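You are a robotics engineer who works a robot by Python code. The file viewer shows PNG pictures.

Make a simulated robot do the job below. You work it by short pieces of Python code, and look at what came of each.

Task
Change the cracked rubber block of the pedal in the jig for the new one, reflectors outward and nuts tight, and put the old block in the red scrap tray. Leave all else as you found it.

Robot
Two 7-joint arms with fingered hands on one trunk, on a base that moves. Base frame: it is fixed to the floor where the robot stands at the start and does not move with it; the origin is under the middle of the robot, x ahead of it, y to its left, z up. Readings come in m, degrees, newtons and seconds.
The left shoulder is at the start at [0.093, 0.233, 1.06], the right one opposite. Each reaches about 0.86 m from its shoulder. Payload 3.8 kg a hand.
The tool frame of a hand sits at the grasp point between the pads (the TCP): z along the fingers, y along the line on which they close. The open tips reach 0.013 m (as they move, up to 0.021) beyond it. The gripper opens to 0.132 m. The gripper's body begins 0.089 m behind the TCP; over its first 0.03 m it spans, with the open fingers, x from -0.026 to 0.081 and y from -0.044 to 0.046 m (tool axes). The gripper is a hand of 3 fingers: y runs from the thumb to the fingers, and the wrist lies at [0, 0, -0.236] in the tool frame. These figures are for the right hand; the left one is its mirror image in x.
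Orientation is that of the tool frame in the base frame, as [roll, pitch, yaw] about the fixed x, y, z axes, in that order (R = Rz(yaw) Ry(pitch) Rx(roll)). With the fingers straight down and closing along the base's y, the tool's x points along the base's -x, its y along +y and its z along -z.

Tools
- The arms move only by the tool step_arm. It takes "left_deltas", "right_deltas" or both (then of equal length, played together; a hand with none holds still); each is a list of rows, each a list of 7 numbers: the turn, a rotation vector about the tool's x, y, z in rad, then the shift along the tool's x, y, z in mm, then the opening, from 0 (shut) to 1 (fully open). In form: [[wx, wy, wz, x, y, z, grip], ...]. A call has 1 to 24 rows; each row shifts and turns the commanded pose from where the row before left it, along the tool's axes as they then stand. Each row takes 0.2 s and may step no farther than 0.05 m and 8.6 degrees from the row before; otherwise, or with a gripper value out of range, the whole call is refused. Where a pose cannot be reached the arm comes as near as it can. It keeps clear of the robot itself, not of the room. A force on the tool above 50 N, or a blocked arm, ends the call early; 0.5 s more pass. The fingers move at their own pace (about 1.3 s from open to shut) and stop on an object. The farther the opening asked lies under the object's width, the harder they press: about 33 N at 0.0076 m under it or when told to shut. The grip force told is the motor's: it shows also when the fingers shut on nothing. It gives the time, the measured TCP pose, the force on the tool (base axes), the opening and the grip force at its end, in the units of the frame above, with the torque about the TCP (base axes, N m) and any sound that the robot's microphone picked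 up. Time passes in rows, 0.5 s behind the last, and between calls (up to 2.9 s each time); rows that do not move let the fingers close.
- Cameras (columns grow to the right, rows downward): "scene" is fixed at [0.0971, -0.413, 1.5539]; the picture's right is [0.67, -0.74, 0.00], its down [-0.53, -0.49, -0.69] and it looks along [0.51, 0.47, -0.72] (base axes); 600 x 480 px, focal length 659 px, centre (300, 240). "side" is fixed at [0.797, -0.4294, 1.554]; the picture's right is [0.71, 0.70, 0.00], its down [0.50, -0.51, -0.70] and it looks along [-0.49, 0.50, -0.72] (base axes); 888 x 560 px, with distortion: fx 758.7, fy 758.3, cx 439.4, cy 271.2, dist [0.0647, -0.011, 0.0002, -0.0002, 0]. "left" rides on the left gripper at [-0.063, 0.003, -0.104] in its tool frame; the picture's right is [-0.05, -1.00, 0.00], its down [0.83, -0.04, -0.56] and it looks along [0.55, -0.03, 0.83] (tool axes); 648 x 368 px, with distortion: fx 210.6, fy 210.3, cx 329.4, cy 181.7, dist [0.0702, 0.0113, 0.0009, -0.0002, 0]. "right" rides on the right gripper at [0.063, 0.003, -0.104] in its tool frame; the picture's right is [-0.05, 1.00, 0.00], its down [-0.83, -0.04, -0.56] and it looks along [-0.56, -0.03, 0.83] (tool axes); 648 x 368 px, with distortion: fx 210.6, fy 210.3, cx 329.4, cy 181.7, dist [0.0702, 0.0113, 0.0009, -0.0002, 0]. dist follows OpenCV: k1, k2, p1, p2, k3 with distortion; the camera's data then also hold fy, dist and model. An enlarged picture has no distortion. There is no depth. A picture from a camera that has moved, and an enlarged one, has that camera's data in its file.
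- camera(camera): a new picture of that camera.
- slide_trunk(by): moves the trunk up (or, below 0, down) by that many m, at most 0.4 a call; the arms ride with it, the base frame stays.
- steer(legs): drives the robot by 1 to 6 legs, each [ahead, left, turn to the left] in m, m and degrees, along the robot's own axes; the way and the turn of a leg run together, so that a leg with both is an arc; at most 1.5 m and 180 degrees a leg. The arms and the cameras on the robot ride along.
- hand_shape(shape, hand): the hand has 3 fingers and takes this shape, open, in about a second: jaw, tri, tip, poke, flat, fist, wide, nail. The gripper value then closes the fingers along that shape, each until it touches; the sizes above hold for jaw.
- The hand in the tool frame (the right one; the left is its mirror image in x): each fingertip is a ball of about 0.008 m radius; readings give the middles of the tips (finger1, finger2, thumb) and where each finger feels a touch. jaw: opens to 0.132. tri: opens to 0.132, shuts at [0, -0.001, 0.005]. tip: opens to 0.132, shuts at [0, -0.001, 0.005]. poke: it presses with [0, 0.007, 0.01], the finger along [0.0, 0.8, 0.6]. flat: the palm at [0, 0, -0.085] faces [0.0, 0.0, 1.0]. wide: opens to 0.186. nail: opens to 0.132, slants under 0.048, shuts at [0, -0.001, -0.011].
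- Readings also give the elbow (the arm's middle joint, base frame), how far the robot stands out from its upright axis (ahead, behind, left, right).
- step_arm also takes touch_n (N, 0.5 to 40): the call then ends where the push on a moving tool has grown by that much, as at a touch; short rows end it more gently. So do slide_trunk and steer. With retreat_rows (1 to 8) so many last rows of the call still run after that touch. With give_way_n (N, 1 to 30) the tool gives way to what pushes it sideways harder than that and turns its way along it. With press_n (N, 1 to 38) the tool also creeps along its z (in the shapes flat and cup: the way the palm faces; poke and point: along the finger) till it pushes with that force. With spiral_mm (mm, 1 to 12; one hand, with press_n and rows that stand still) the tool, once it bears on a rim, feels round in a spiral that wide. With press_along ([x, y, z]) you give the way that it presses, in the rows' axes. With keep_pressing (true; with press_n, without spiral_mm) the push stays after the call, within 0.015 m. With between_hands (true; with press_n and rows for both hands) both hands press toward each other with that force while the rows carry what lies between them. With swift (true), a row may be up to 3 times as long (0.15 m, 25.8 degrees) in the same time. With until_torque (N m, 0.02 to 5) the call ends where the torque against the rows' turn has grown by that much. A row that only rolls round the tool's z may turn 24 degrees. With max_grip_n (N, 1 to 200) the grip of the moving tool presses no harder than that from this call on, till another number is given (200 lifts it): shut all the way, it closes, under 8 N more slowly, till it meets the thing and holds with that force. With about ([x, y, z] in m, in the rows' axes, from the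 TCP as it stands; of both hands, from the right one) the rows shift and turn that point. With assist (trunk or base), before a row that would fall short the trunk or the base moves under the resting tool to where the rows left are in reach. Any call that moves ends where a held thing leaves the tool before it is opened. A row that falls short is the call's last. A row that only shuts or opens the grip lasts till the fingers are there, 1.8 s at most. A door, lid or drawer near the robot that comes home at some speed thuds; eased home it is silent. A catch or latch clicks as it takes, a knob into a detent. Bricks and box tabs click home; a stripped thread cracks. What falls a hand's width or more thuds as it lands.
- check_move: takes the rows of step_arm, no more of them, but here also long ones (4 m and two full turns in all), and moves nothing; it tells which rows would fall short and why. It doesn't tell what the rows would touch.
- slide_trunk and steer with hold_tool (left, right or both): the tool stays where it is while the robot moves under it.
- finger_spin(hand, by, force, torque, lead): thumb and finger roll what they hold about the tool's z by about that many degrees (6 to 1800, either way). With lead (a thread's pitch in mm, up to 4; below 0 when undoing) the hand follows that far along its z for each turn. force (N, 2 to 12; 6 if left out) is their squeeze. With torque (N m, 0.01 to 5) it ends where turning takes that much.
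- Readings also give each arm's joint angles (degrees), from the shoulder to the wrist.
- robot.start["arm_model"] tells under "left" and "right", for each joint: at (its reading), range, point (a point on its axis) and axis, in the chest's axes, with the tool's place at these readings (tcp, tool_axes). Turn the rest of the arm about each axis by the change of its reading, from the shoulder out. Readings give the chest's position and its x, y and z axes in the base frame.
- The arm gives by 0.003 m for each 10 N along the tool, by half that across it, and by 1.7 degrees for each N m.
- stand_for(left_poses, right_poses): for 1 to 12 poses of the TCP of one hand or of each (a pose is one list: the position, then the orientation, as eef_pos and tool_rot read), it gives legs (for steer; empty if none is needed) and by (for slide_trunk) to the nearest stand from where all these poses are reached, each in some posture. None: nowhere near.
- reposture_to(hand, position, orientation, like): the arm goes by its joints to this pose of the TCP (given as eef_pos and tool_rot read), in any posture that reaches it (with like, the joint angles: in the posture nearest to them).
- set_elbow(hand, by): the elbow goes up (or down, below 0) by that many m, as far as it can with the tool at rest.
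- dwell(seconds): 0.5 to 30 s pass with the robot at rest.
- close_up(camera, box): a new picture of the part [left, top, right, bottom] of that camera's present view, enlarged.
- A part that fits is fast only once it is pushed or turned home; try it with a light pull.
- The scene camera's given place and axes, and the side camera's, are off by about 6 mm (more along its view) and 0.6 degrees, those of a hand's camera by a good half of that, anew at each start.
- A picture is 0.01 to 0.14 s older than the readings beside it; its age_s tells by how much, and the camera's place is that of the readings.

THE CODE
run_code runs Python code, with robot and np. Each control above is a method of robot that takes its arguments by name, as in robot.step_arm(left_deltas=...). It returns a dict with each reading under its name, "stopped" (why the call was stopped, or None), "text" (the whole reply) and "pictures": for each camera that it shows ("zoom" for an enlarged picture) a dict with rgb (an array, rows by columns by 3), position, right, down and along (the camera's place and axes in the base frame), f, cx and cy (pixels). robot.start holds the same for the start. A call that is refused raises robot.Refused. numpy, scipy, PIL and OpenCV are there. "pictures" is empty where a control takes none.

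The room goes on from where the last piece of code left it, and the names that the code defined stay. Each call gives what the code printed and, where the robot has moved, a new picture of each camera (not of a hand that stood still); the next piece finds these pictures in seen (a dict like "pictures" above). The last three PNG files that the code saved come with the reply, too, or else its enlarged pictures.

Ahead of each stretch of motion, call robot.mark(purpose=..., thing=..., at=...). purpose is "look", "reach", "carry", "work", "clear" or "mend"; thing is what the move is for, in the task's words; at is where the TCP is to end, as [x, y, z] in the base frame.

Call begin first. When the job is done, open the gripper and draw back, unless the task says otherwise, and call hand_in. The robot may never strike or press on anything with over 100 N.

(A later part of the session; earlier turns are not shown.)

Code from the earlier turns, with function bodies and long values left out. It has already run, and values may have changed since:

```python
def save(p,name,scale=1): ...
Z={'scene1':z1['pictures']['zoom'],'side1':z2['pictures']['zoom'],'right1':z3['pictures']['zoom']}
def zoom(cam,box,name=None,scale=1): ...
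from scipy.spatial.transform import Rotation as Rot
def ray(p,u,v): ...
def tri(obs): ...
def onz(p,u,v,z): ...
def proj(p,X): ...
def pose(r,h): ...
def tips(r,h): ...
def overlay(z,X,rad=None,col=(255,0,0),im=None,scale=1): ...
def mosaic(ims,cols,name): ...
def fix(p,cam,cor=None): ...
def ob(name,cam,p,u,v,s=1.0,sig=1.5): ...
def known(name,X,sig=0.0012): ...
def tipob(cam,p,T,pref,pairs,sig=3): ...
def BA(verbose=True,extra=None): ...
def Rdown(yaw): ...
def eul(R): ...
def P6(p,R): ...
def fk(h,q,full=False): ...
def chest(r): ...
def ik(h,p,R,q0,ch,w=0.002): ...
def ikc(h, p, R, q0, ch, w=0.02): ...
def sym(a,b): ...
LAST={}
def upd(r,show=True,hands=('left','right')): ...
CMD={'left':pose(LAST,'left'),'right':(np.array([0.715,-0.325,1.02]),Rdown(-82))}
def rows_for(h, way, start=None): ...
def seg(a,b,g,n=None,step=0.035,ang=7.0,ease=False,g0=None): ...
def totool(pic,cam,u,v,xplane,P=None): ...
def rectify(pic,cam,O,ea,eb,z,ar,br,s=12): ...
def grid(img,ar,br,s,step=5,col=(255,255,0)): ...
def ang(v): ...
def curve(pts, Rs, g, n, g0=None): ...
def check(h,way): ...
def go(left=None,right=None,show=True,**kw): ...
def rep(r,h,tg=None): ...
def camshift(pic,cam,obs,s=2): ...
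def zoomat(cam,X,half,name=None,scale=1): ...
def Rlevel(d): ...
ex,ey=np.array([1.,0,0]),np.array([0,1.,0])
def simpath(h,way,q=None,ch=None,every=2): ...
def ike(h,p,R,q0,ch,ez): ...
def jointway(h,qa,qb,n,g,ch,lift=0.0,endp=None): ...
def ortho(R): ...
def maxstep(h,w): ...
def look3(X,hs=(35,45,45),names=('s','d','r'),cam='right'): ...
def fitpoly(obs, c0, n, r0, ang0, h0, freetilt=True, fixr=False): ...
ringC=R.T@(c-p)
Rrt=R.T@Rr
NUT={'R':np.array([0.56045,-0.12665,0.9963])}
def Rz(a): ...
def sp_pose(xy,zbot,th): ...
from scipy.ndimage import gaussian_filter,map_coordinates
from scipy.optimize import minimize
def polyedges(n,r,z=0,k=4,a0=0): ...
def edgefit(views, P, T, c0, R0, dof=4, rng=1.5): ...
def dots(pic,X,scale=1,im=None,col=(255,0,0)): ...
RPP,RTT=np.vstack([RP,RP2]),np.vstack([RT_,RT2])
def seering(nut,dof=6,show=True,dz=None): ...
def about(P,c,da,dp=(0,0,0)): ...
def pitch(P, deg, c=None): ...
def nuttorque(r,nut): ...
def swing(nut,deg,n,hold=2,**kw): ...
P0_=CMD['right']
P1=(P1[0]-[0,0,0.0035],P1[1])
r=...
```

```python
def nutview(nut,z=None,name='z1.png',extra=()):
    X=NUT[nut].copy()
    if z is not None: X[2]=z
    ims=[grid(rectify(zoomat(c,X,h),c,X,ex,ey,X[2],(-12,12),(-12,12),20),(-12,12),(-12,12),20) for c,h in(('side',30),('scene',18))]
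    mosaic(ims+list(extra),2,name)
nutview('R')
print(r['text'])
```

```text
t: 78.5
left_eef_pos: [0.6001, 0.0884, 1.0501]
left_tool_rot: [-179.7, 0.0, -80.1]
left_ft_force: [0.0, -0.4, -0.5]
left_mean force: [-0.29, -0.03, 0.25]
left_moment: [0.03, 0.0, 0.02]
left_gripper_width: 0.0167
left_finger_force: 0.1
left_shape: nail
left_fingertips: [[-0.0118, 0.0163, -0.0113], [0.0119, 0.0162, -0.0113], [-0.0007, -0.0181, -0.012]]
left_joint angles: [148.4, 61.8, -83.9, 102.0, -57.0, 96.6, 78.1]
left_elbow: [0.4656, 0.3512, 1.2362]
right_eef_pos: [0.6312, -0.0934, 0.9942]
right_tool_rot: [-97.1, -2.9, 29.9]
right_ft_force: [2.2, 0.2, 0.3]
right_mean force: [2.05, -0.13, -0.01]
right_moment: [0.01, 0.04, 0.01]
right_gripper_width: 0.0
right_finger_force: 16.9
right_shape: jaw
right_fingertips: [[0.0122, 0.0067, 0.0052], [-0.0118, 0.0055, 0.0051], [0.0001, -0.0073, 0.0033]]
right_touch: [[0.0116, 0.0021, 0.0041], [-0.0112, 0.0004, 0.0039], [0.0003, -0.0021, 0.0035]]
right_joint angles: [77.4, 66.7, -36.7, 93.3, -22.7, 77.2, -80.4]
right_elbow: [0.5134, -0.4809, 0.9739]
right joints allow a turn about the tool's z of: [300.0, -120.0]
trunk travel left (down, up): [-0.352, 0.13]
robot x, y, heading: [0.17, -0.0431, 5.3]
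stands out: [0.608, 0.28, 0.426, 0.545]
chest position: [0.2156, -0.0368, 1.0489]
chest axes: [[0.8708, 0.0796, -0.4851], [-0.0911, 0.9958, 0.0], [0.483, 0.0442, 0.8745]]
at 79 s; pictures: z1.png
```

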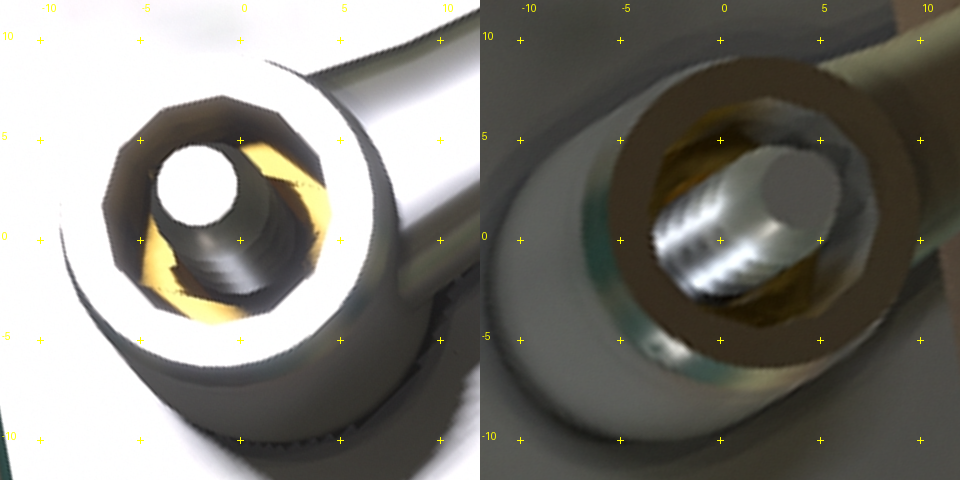

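```python
P=CMD['right'];w=[(*about(P,NUT['R'],24*(i+1)/8),0) for i in range(8)]
print(check('right',w));simpath('right',w,every=4)
for k in range(3):
    r=swing('R',8,4)
    if r['stopped'] or r['right_elbow'][2]<0.945: break
nutview('R')
```

```text
every row is in reach
right fingertips at the last pose, as now bent (base frame): [[0.615, -0.055, 0.987], [0.6, -0.075, 0.987], [0.607, -0.066, 1.002]]
0 [ 0.627 -0.088  0.995] [ 79.  65. -38.  92. -23.  80. -80.] 0.0 elbow [ 0.52 -0.47  0.97] wrist [ 0.75 -0.29  1.02]
4 [ 0.618 -0.074  0.995] [ 86.  57. -41.  83. -24.  91. -81.] 0.0 elbow [ 0.55 -0.43  0.97] wrist [ 0.78 -0.24  1.02]
7 [ 0.609 -0.066  0.995] [ 90.  51. -44.  78. -24. 100. -82.] 0.0 elbow [ 0.57 -0.39  0.97] wrist [ 0.8  -0.21  1.02]
t 79.8 stopped: None
  right [0.6251, -0.0838, 0.9936] [-97.0, -2.5, 37.7] F [2.9, 0.4, -0.3] M [-0.02, 0.02, 0.01] w 0.0 gf 17.1 q [81.9, 61.3, -39.1, 87.5, -23.4, 85.2, -80.4]
   err mm [ 1.3 -1.9 -1.2] deg [ 0.   0.2 -0.2]
   tips [[0.0122, 0.0067, 0.0052], [-0.0118, 0.0055, 0.0051], [0.0007, -0.0074, 0.0035]] touch [[0.0127, 0.0024, 0.0038], [-0.0107, 0.0009, 0.0045], [-0.0002, -0.0026, 0.0036]] meanF [1.93, 0.75, 0.46]
   torque on tool about nut -0.024 elbow [0.5366, -0.4527, 0.9703]
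t 81.1 stopped: None
  right [0.619, -0.0755, 0.9937] [-97.2, -2.7, 46.0] F [1.2, 0.9, -0.6] M [-0.02, 0.04, 0.0] w 0.0 gf 16.9 q [86.3, 55.8, -41.2, 81.9, -24.1, 93.2, -81.0]
   err mm [ 2.  -2.  -1.1] deg [-0.  -0.   0.1]
   tips [[0.0122, 0.0067, 0.0052], [-0.0118, 0.0055, 0.0051], [0.0007, -0.0074, 0.0035]] touch [[0.0122, 0.0021, 0.0038], [-0.0116, 0.0006, 0.0038], [-0.0003, -0.0016, 0.0049]] meanF [1.7, 0.62, 0.67]
   torque on tool about nut -0.051 elbow [0.5571, -0.4199, 0.971]
t 82.4 stopped: None
  right [0.6098, -0.0666, 0.9941] [-97.1, -2.5, 53.5] F [2.2, 2.3, 0.3] M [-0.02, 0.04, 0.0] w 0.0 gf 17.1 q [89.6, 50.9, -43.0, 77.1, -24.3, 100.0, -81.5]
   err mm [ 0.8 -0.5 -0.7] deg [-0.1  0.2 -0.4]
   tips [[0.0122, 0.0067, 0.0052], [-0.0118, 0.0055, 0.0051], [0.0007, -0.0074, 0.0035]] touch [[0.0127, 0.0015, 0.0037], [-0.0112, 0.0019, 0.0042], [0.0, -0.0012, 0.004]] meanF [2.28, 2.15, 0.5]
   torque on tool about nut -0.031 elbow [0.5693, -0.3935, 0.969]
at 82 s; pictures: scene, right, side, z1.png
```

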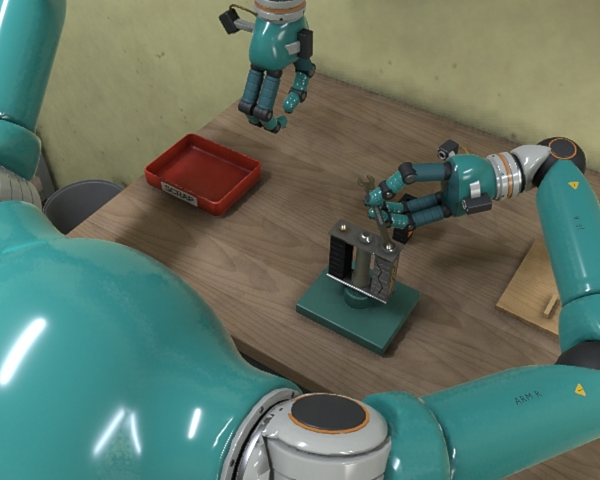

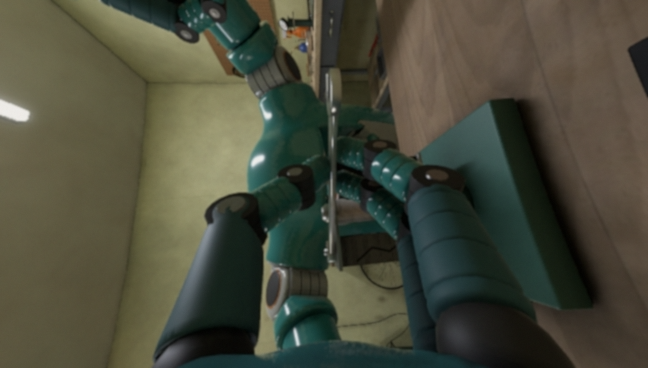

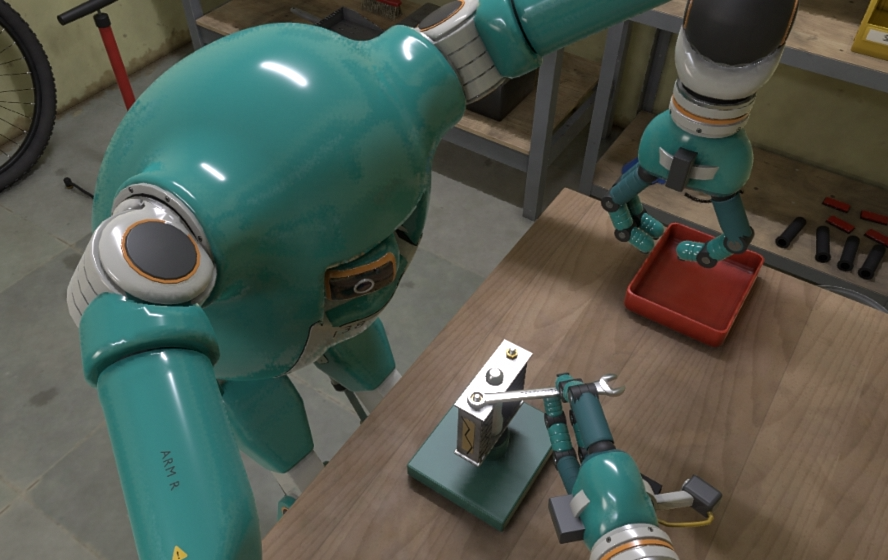

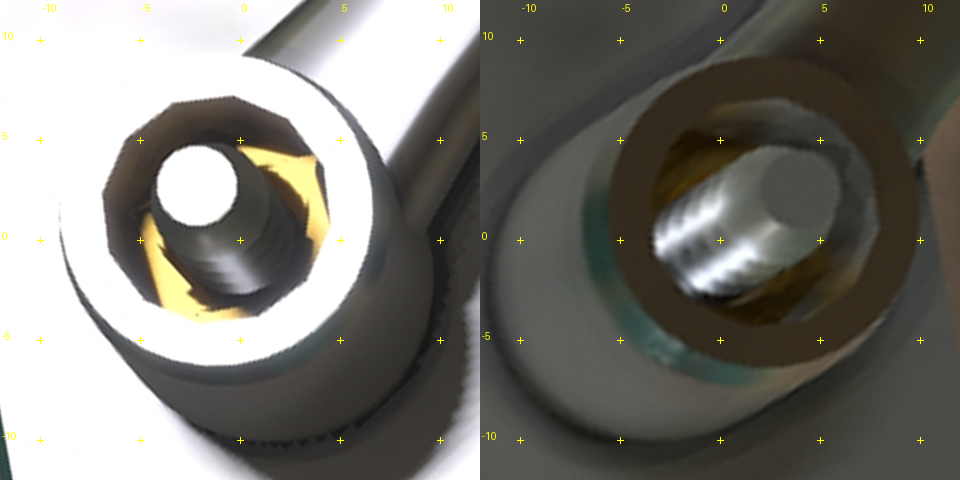

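```python
P=CMD['right'];hx=np.array([np.cos(np.radians(52)),np.sin(np.radians(52)),0])
P1=about(P,NUT['R'],-3,hx*0.0012);P2=pitch(P1,-4);P3=(P2[0]+[0,0,0.016],P2[1])
r=go(right=[(*P1,0)]+seg(P1,P2,0,n=2)+seg(P2,P3,0,n=4))
p,R=pose(r,'right');print((p+R@ringC-NUT['R'])*1000)
Z['ped_d2']=zoom('side',[470,335,545,385]);Z['ped_s2']=zoom('scene',[325,212,365,244])
save(Z['ped_s2'],'z1.png',1.5);save(Z['ped_d2'],'z2.png',1.3);save(zoomat('right',NUT['R']+[0,0,0.008],40),'z3.png',1.5)
```

```text
t 84.2 stopped: None
  right [0.6138, -0.0667, 1.0104] [-97.0, 1.2, 51.1] F [-0.3, -0.4, -0.4] M [0.0, 0.01, -0.02] w 0.0003 gf 16.9 q [90.5, 52.6, -42.6, 78.2, -22.9, 98.1, -76.2]
   err mm [ 0.9  1.1 -0.4] deg [ 0.1 -0.   0.2]
   tips [[0.0113, 0.0066, 0.0045], [-0.0118, 0.0079, 0.0047], [0.0007, -0.0074, 0.0035]] touch [[0.011, 0.0015, 0.0044], [-0.0119, 0.0018, 0.0038], [-0.0003, -0.0014, 0.0039]] meanF None
[ 0.2475  2.5034 20.1738]
at 84 s; pictures: scene, right, side, z1.png, z2.png, z3.png
```

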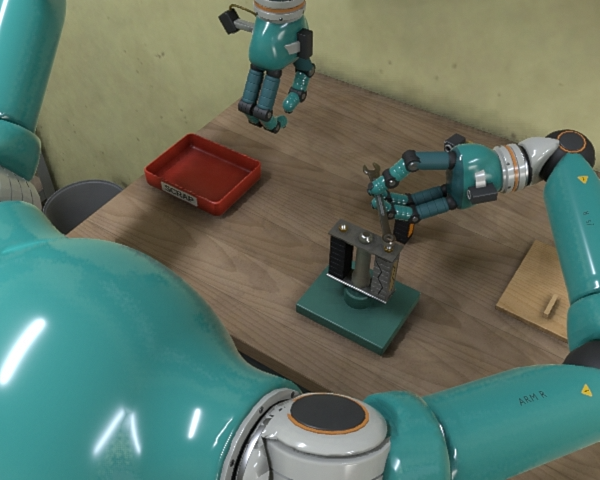

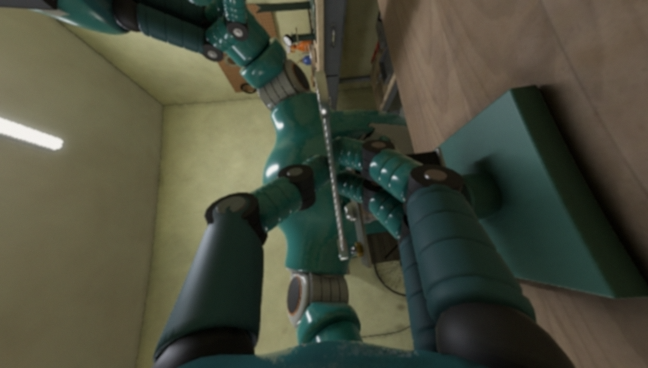

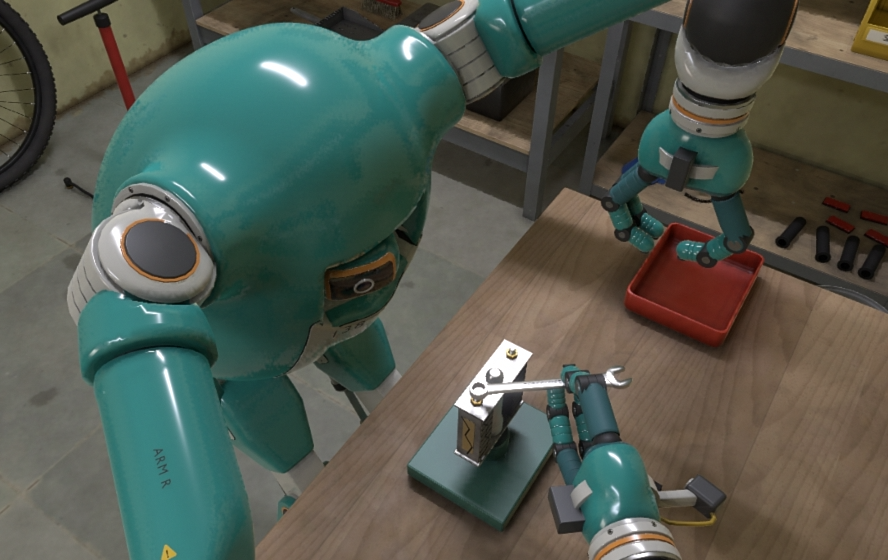

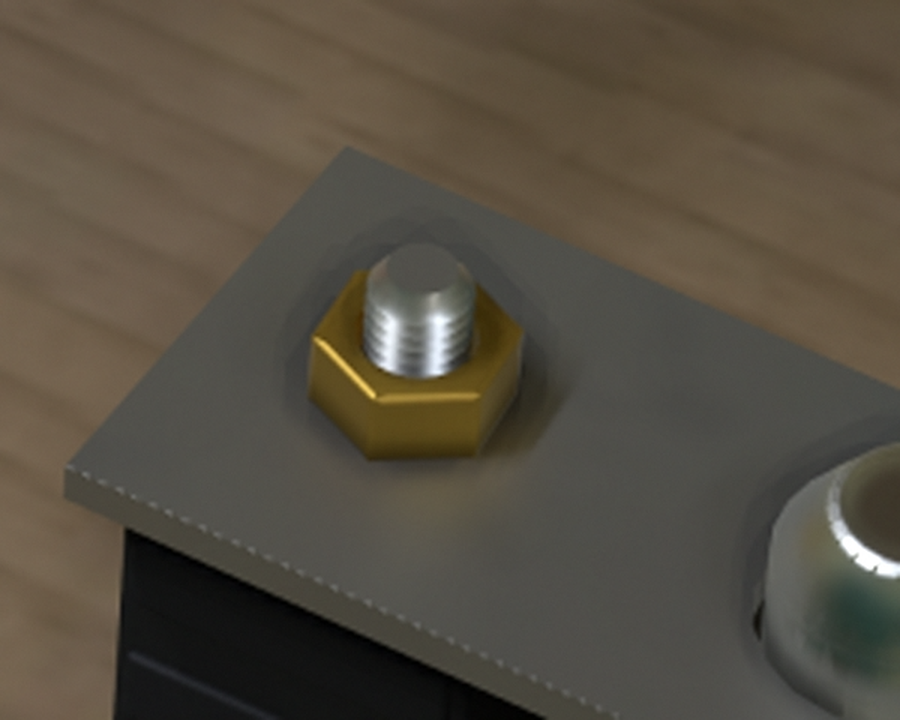

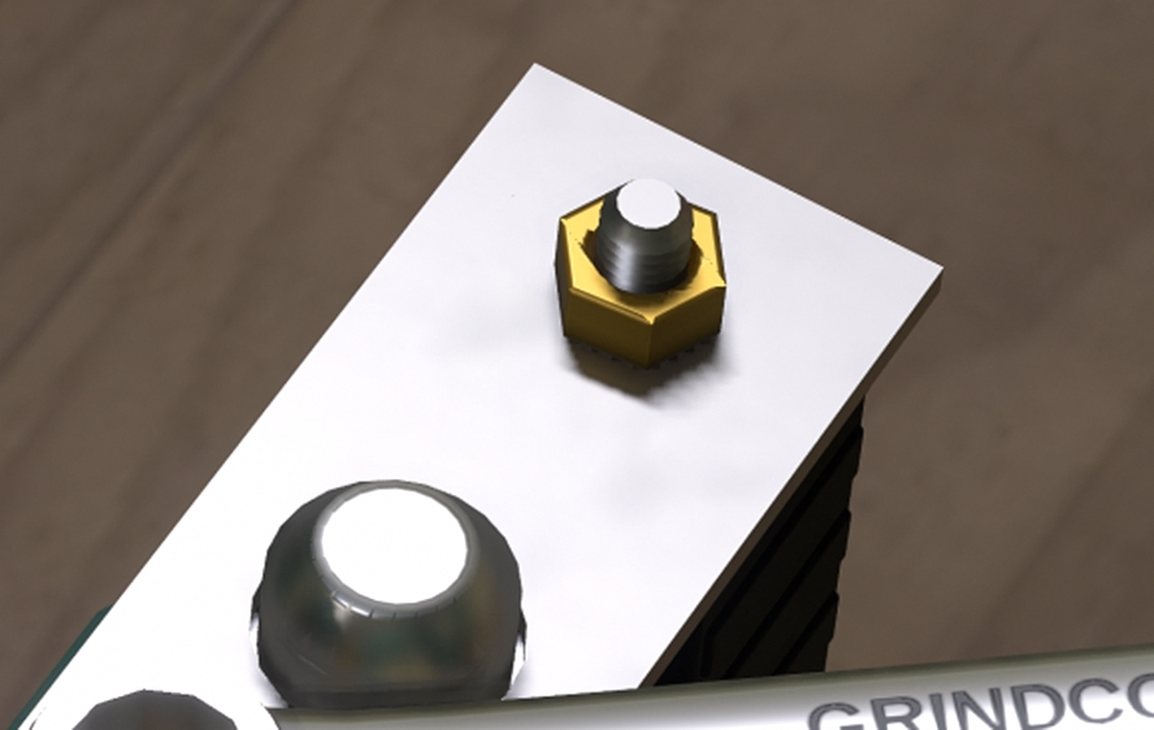

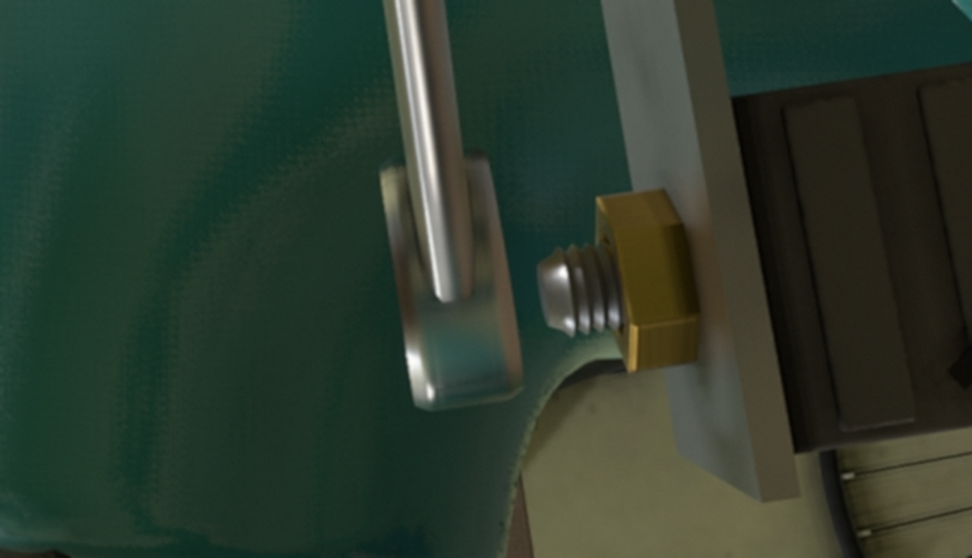

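```python
FS,FD=fix(Z['ped_s2'],'scene'),fix(Z['ped_d2'],'side')
no=[(FS,1.5,[(315,337,0),(378,399,0),(482,396,0),(523,333,0),(356,273,0),(309,396,1),(369,459,1),(476,456,1)]),(FD,1.3,[(561,218,0),(572,290,0),(653,323,0),(726,285,0),(717,214,0),(565,335,1),(647,367,1),(722,330,1)])]
cn,Rn,rn,hn,rms=fitpoly(no,[0.5495,-0.0656,0.9963],6,5.7,16,4.6,False);print('nut',cn,ang(Rn[:,0]),rn,hn,rms)
NUT['L']=cn.copy()
def seering(nut,dof=6,show=True,dz=None,c0=None,update=False):
    global ringC,Rrt
    p,R=pose(LAST,'right')
    if c0 is None: c0=p+R@ringC
    if dz is not None: c0=NUT[nut]+[0,0,0.0075+dz/1000]
    Xr=c0-[0,0,0.004]
    Vs=[fix(zoomat('scene',Xr,18),'scene'),fix(zoomat('side',Xr,30),'side')]
    c,Rr=edgefit(Vs,RPP,RTT,c0,R@Rrt,dof,rng=2.0)
    cb=c-Rr[:,2]*0.0075
    print('ring bottom xy off',np.round((cb-NUT[nut])[:2]*1000,2),'above nut top',round((cb[2]-NUT[nut][2])*1000,2),'ang',round(ang(Rr[:,0]),1),'normal',np.round(Rr[:,2],3),'| in tool',np.round(R.T@(c-p)*1000,1))
    if show:
        hz=zoomat('right',Xr,35)
        mosaic([dots(v,c+RPP@Rr.T) for v in Vs],2,'z1.png');save(hz,'z2.png',1.5)
    if update: ringC=R.T@(c-p);Rrt=R.T@Rr
    return cb,Rr
p,R=pose(LAST,'right')
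c3,Rr3=seering('R',c0=p+R@ringC-[0,0,0.006])
```

```text
nut [ 0.5493 -0.0657  0.9961] 16.511685897450867 5.678953325649009 4.538781896888705 1.007200400394298
ring bottom xy off [0.04 2.26] above nut top 7.13 ang 49.6 normal [-0.065 -0.044  0.997] | in tool [-78.9   0.5   5.5]
at 84 s; pictures: z1.png, z2.png
```

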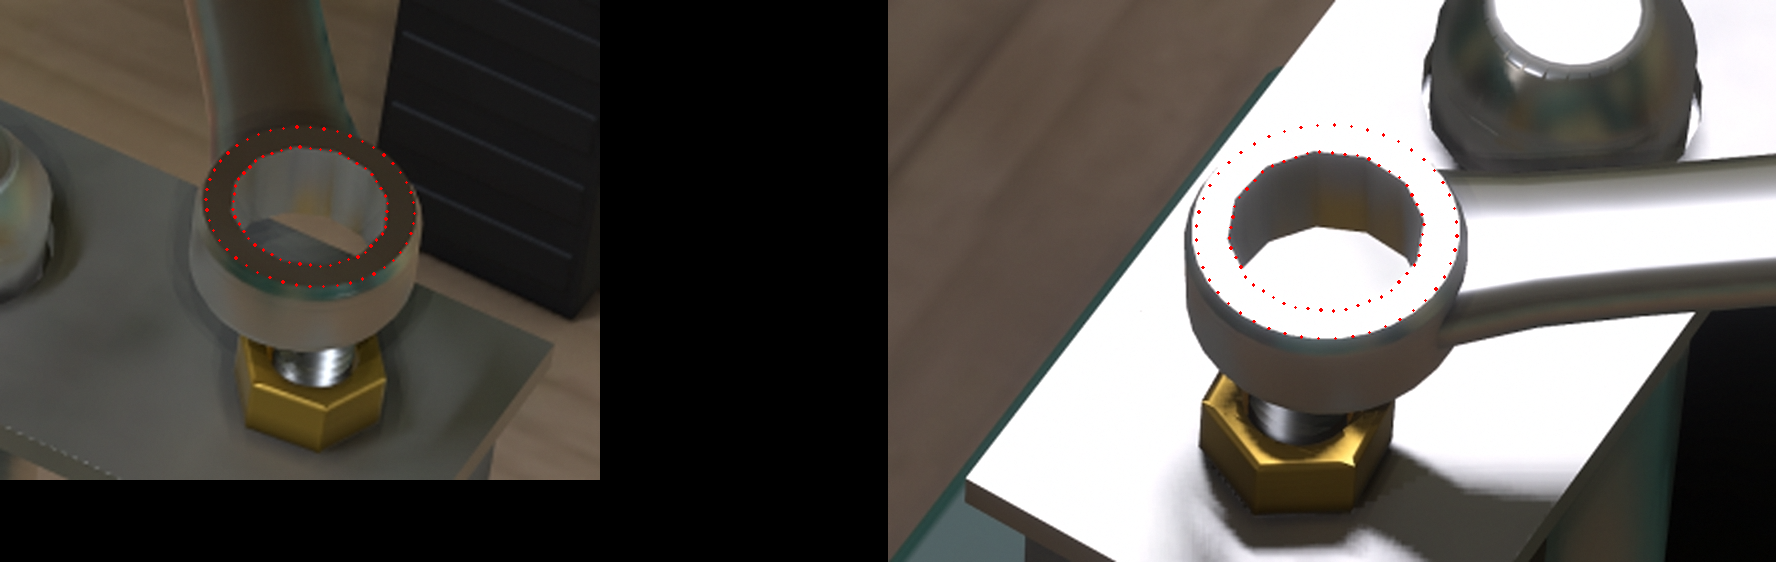

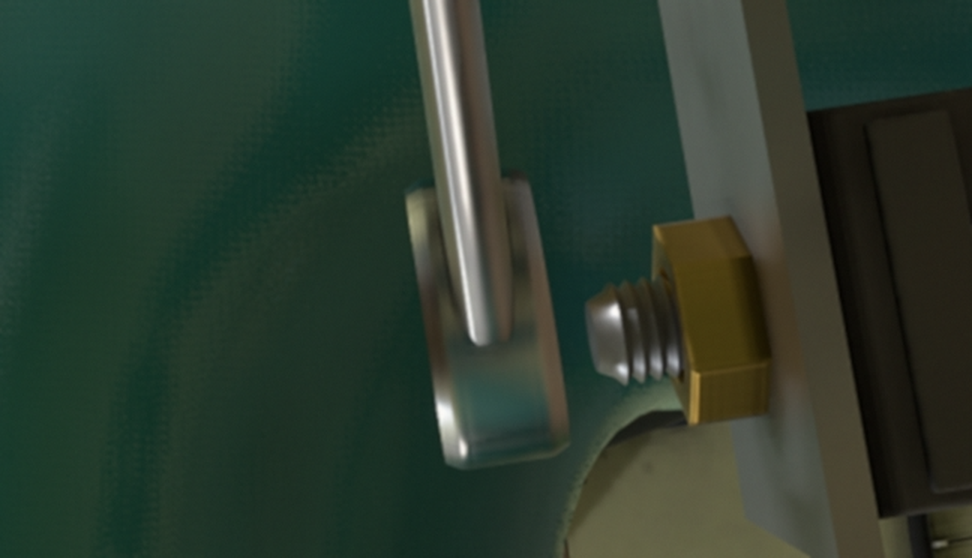

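```python
c3,Rr3=seering('R',c0=p+R@ringC-[0,0,0.006],show=False,update=True)
a=sp_pose(NUT['L'],1.008,15.5);b=sp_pose(NUT['L'],1.0025,15.5)
robot.mark(purpose='work',thing='left nut',at=[float(x) for x in b[0]])
P=CMD['right']
w=seg(P,a,0,n=7)
w=[(x[0]+[0,0,0.008*np.sin(np.pi*(i+1)/7)],x[1],0) for i,x in enumerate(w)]+seg(a,b,0,n=2)
print(check('right',w),[round(float((x[0]+x[1]@ringC)[2]-0.0075),4) for x in w])
r=go(right=w);print(r['right_elbow'])
c3,Rr3=seering('L',update=True)
```

```text
ring bottom xy off [0.04 2.27] above nut top 7.13 ang 49.2 normal [-0.065 -0.044  0.997] | in tool [-78.9   0.5   5.5]
every row is in reach
right fingertips at the last pose, as now bent (base frame): [[0.637, -0.042, 0.995], [0.614, -0.049, 0.995], [0.627, -0.044, 1.01]] [1.0079, 1.0113, 1.0134, 1.014, 1.013, 1.0109, 1.008, 1.0052, 1.0025]
t 86.4 stopped: None
  right [0.6277, -0.0485, 1.0022] [-95.7, 5.2, 17.6] F [0.7, -0.5, -0.4] M [-0.01, -0.02, -0.03] w 0.0001 gf 17.1 q [75.5, 69.4, -38.1, 105.4, -23.6, 55.9, -69.2]
   err mm [ 1.7 -1.2 -1.3] deg [ 0.1 -0.3  0.1]
   tips [[0.0113, 0.0066, 0.0045], [-0.0121, 0.0071, 0.0049], [0.0007, -0.0074, 0.0035]] touch [[0.0111, 0.0012, 0.0047], [-0.0121, 0.0015, 0.0036], [-0.0006, -0.0019, 0.0039]] meanF None
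[0.5025, -0.493, 0.9822]
ring bottom xy off [1.29 1.04] above nut top 6.22 ang 17.5 normal [ 0.046 -0.009  0.999] | in tool [-78.4  -1.3   7.6]
at 86 s; pictures: scene, right, side, z1.png, z2.png
```

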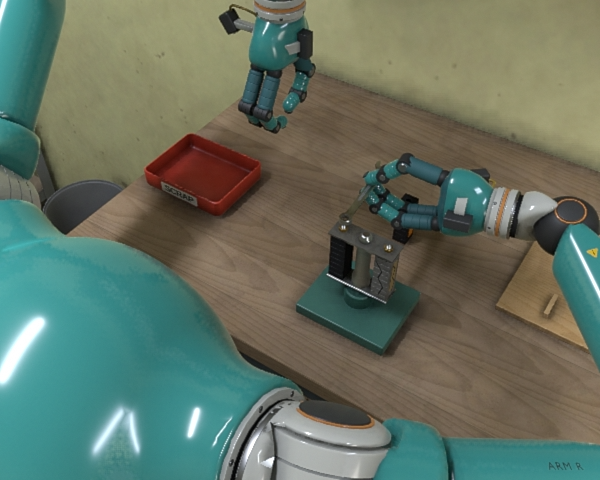

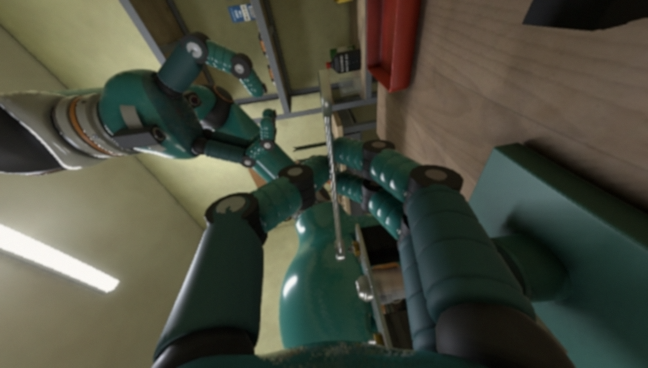

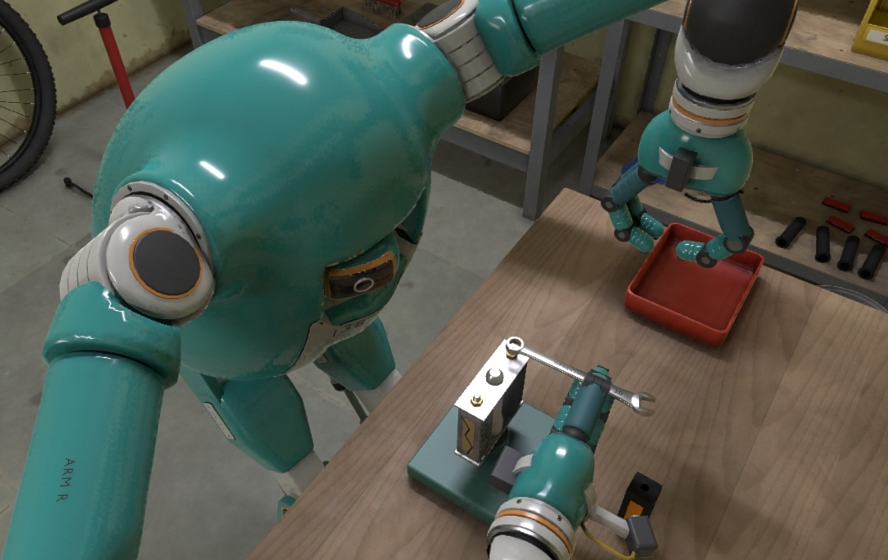

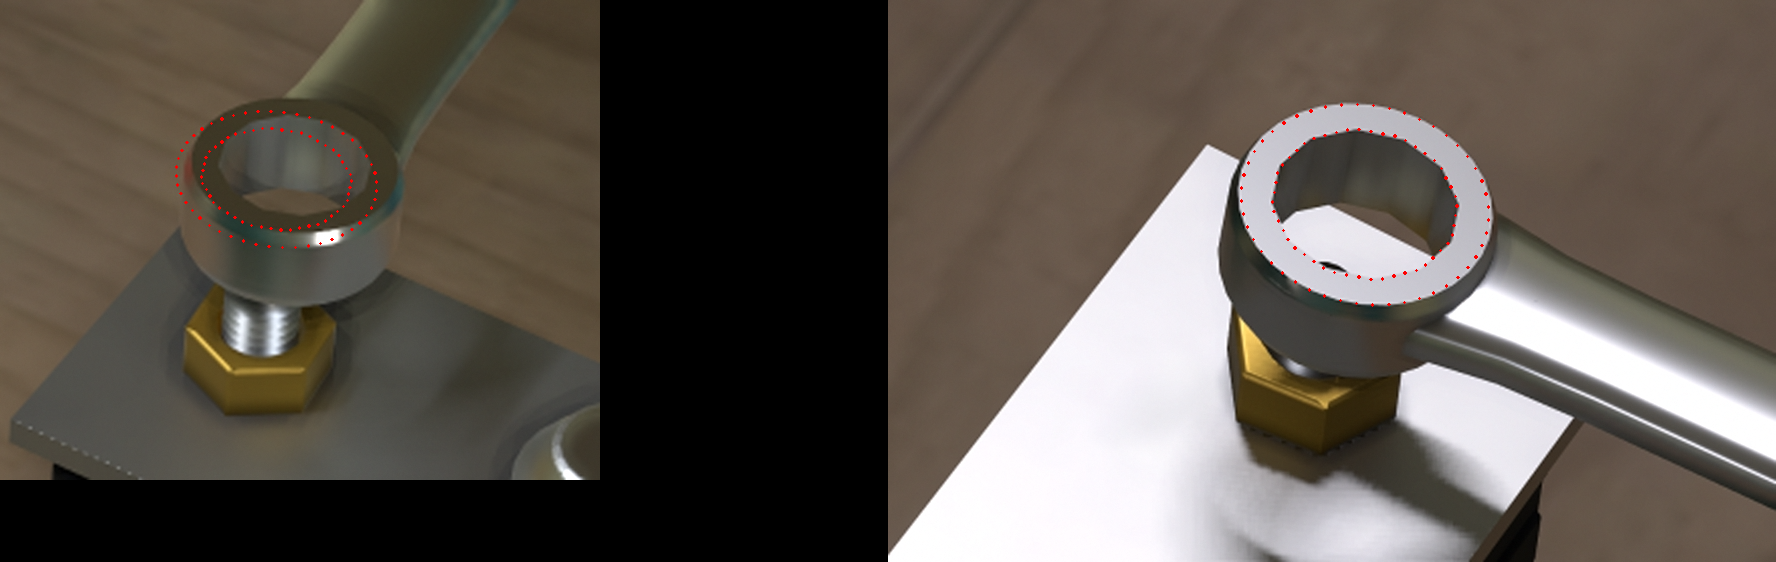

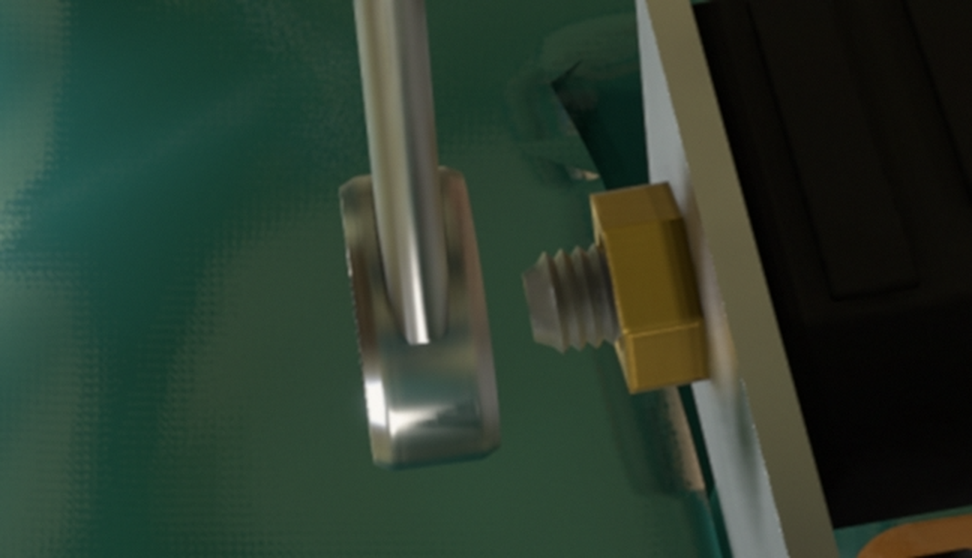

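```python
def edgescore(views,P,T,c,R,sg=0.1):
    X=c+P@R.T;out=[]
    for pic in views:
        im=np.log(pic['rgb'].astype(float).mean(2)+20);k=sg*pic['f']/np.dot(c-pic['position'],pic['along'])/1000
        key=('G',sg)
        if key not in pic: pic[key]=(gaussian_filter(im,k,order=(0,1))*k,gaussian_filter(im,k,order=(1,0))*k)
        gx,gy=pic[key];uv=proj(pic,X)-0.5;t=proj(pic,X+T@R.T*1e-4)-0.5-uv;t/=np.linalg.norm(t,axis=1)[:,None]
        g=-t[:,1]*map_coordinates(gx,[uv[:,1],uv[:,0]],order=1)+t[:,0]*map_coordinates(gy,[uv[:,1],uv[:,0]],order=1)
        out.append(np.mean(np.sqrt(np.abs(g)+1e-4)))
    return out
def refine(views,P,T,c0,R0,dof=6):
    def un(y):
        x=np.concatenate([y,np.zeros(6-dof)]);return c0+x[:3]/1000,Rz(x[3])@Rot.from_rotvec([np.radians(x[4]),np.radians(x[5]),0]).as_matrix()@R0
    x=np.zeros(dof)
    for sg in(0.15,0.08):
        x=minimize(lambda y:-sum(edgescore(views,P,T,*un(y),sg)),x,method='Nelder-Mead',options=dict(initial_simplex=x+np.vstack([np.zeros(dof),np.diag([.15,.15,.15,1.5,1.5,1.5][:dof])]),xatol=.01,fatol=1e-5)).x
    return un(x)
def edgefit2(views,P,T,c0,R0,dof=6,rng=3.0):
    c,R=edgefit(views,P,T,c0,R0,dof,rng=2.0)
    for it in range(2):
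        d=c-views[1]['position'];d/=np.linalg.norm(d)
        ts=np.arange(-5,5.01,0.1)/1000
        t=max(ts,key=lambda t:edgescore(views[:1],P,T,c+d*t,R,0.12)[0])
        c,R=refine(views,P,T,c+d*t,R,dof)
    return c,R
def seering(nut,dof=6,show=True,dz=None,c0=None,update=False):
    global ringC,Rrt
    p,R=pose(LAST,'right')
    if c0 is None: c0=p+R@ringC
    if dz is not None: c0=NUT[nut]+[0,0,0.0075+dz/1000]
    Xr=c0-[0,0,0.004]
    Vs=[fix(zoomat('scene',Xr,18),'scene'),fix(zoomat('side',Xr,30),'side')]
    c,Rr=edgefit2(Vs,RPP,RTT,c0,R@Rrt,dof)
    cb=c-Rr[:,2]*0.0075
    print('ring bottom xy off',np.round((cb-NUT[nut])[:2]*1000,2),'above nut top',round((cb[2]-NUT[nut][2])*1000,2),'ang',round(ang(Rr[:,0]),1),'normal',np.round(Rr[:,2],3),'| in tool',np.round(R.T@(c-p)*1000,1))
    if show:
        hz=zoomat('right',Xr,35)
        mosaic([dots(v,c+RPP@Rr.T) for v in Vs],2,'z1.png');save(hz,'z2.png',1.5)
    if update: ringC=R.T@(c-p);Rrt=R.T@Rr
    return cb,Rr
c3,Rr3=seering('L',update=True)
```

```text
ring bottom xy off [ 2.01 -0.15] above nut top 7.9 ang 16.9 normal [0.047 0.002 0.999] | in tool [-78.2  -2.9   6.2]
at 86 s; pictures: z1.png, z2.png
```

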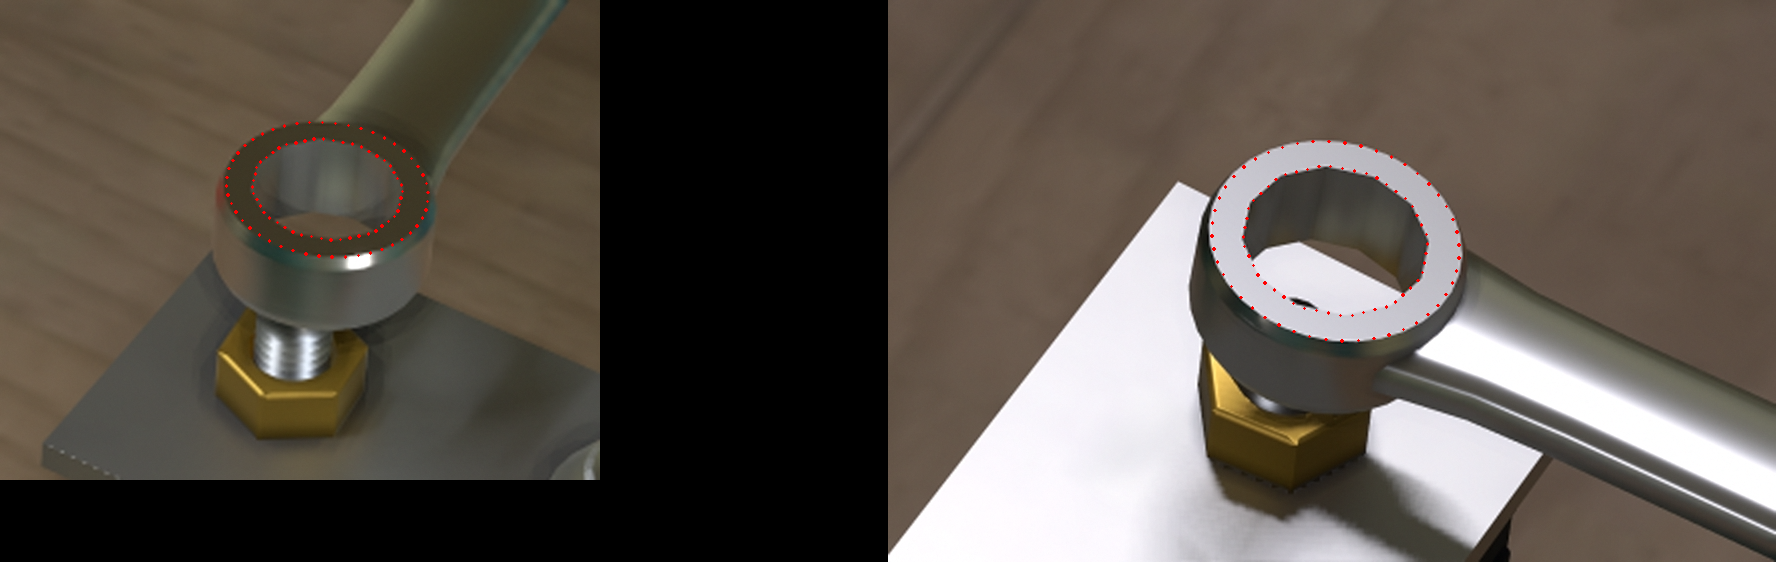

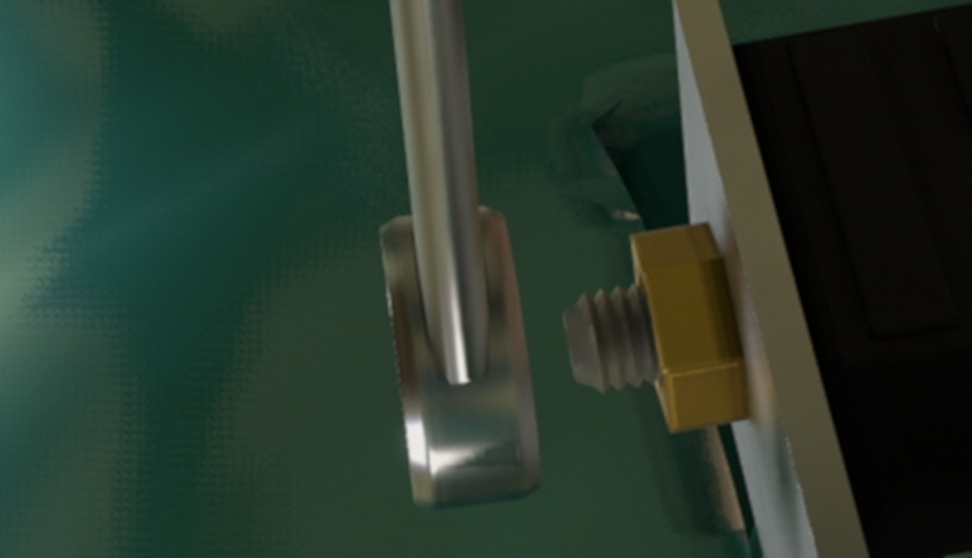

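```python
def ringmove(cb,Rr,tgt,th,P=None):
    P=CMD['right'] if P is None else P
    D=Rz(th)@Rr.T;return (np.array(tgt)+D@(P[0]-cb),D@P[1])
BI=np.array([0.00003,0.00018,0])
a=ringmove(c3,Rr3,NUT['L']+BI+[0,0,0.004],15.5);b=ringmove(c3,Rr3,NUT['L']+BI+[0,0,-0.001],15.5)
bp=pitch(b,6)
w=seg(CMD['right'],a,0,n=2)+seg(a,b,0,n=3)
for i in range(1,9):
    q_=pitch(b,6*min(1,i/5));a_=i*2*np.pi/6;rad=0.0007*np.sin(np.pi*i/9)
    w.append((*about(q_,NUT['L'],1.0*i/8,(rad*np.cos(a_),rad*np.sin(a_),0)),0))
r=go(right=w+[w[-1]]*2)
c3,Rr3=seering('L',dz=-2.5)
```

```text
t 89.5 stopped: None
  right [0.6251, -0.0491, 0.9974] [-96.7, -3.1, 17.3] F [0.3, 0.5, -0.7] M [-0.04, 0.02, 0.0] w 0.0 gf 16.7 q [73.4, 69.4, -35.8, 107.0, -26.4, 54.8, -75.3]
   err mm [ 1.2 -1.9 -0.7] deg [-0.2 -0.1  0.2]
   tips [[0.0115, 0.0083, 0.0051], [-0.0122, 0.0054, 0.0054], [0.0007, -0.0074, 0.0035]] touch [[0.0117, 0.0025, 0.0042], [-0.0113, 0.0016, 0.0042], [-0.0005, -0.0024, 0.0043]] meanF [0.07, -0.24, 0.34]
ring bottom xy off [ 0.28 -1.42] above nut top 0.01 ang 16.0 normal [0.007 0.006 1.   ] | in tool [-76.9 -11.    4. ]
at 90 s; pictures: scene, right, side, z1.png, z2.png
```

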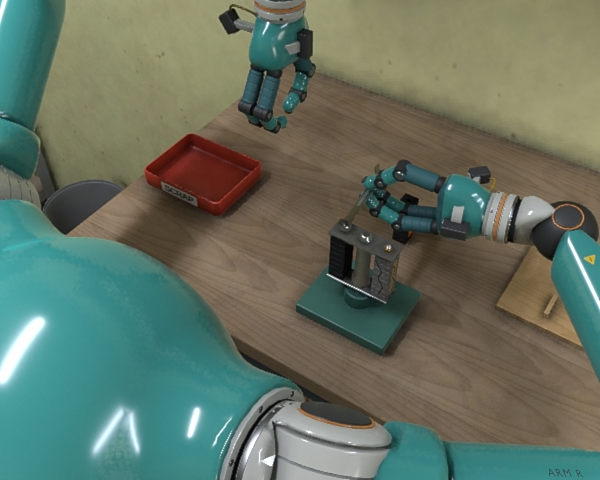

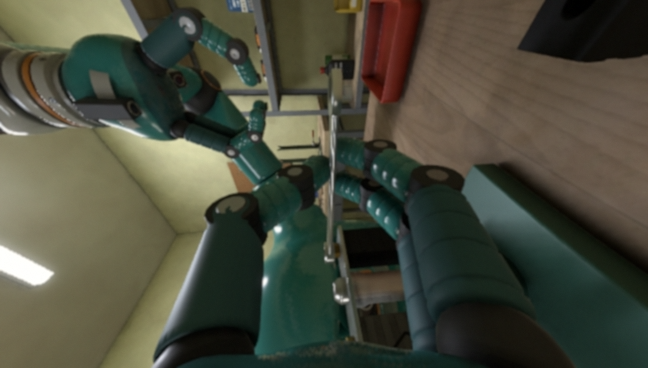

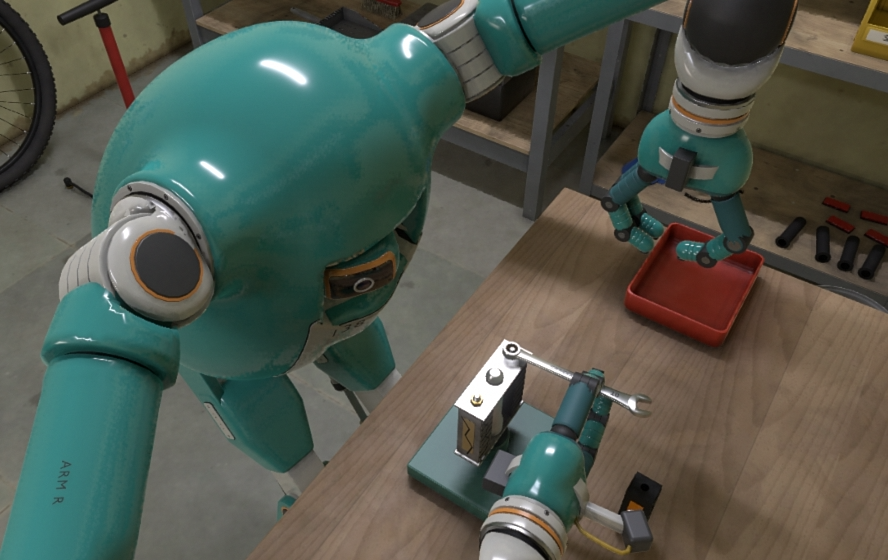

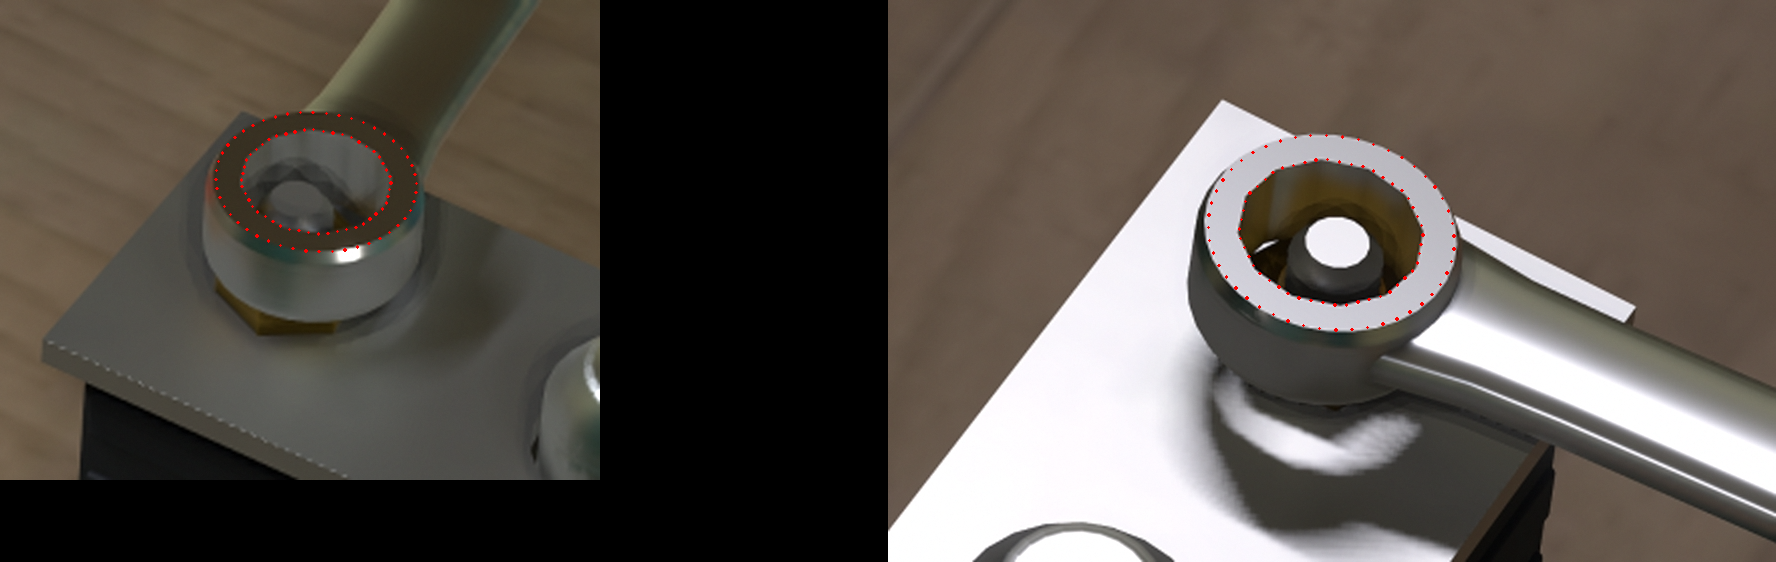

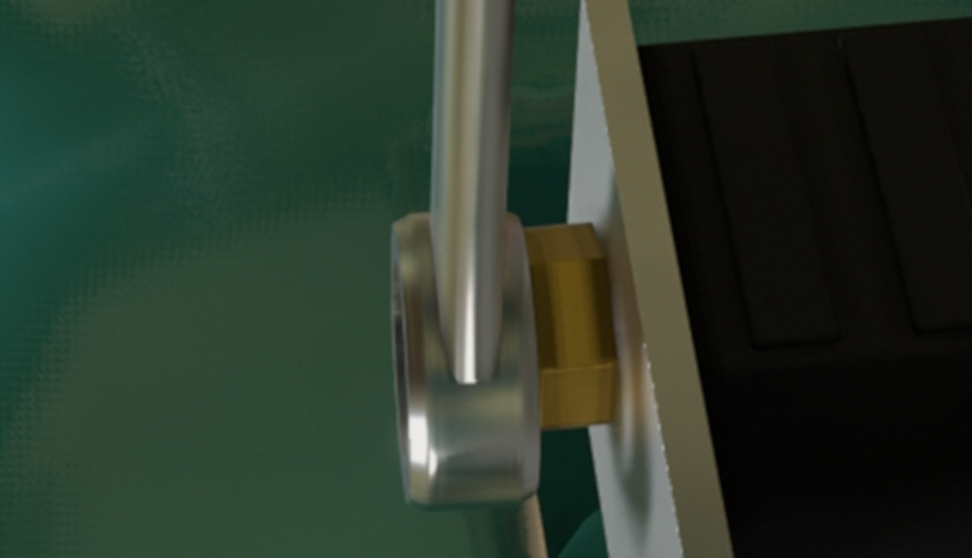

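```python
def slidein(nut,cb,extra_pitch=2,rad=0.0005,over=1.15,da=0):
    P=CMD['right'];d=(NUT[nut]+BI-cb)*over;d[2]=0;w=[]
    for i in range(1,4): w.append((*about(pitch(P,extra_pitch*i/3),NUT[nut],0,d*i/3),0))
    for i in range(1,7):
        a_=i*2*np.pi/5;rr=rad*np.sin(np.pi*i/6)
        w.append((*about(pitch(P,extra_pitch),NUT[nut],da*i/6,d+[rr*np.cos(a_),rr*np.sin(a_),0]),0))
    return go(right=w+[w[-1]]*2)
r=slidein('L',c3,3)
c3,Rr3=seering('L',dz=-2.5)
```

```text
t 91.8 stopped: None
  right [0.626, -0.047, 0.9963] [-96.6, -5.8, 17.1] F [0.3, 0.4, 1.6] M [-0.05, 0.07, -0.01] w 0.0 gf 17.7 q [72.9, 68.8, -35.2, 107.3, -27.4, 54.3, -77.4]
   err mm [ 2.4 -1.6 -1.8] deg [-0.2  0.3 -0. ]
   tips [[0.0115, 0.0083, 0.0051], [-0.0118, 0.0061, 0.0036], [0.0007, -0.0074, 0.0035]] touch [[0.0123, 0.0026, 0.0048], [-0.011, -0.0002, 0.004], [-0.0015, -0.0025, 0.0037]] meanF [0.18, 0.04, 0.63]
ring bottom xy off [ 0.91 -0.93] above nut top -0.03 ang 18.4 normal [0.027 0.002 1.   ] | in tool [-76.9 -15.4   1.7]
at 92 s; pictures: scene, side, z1.png, z2.png
```

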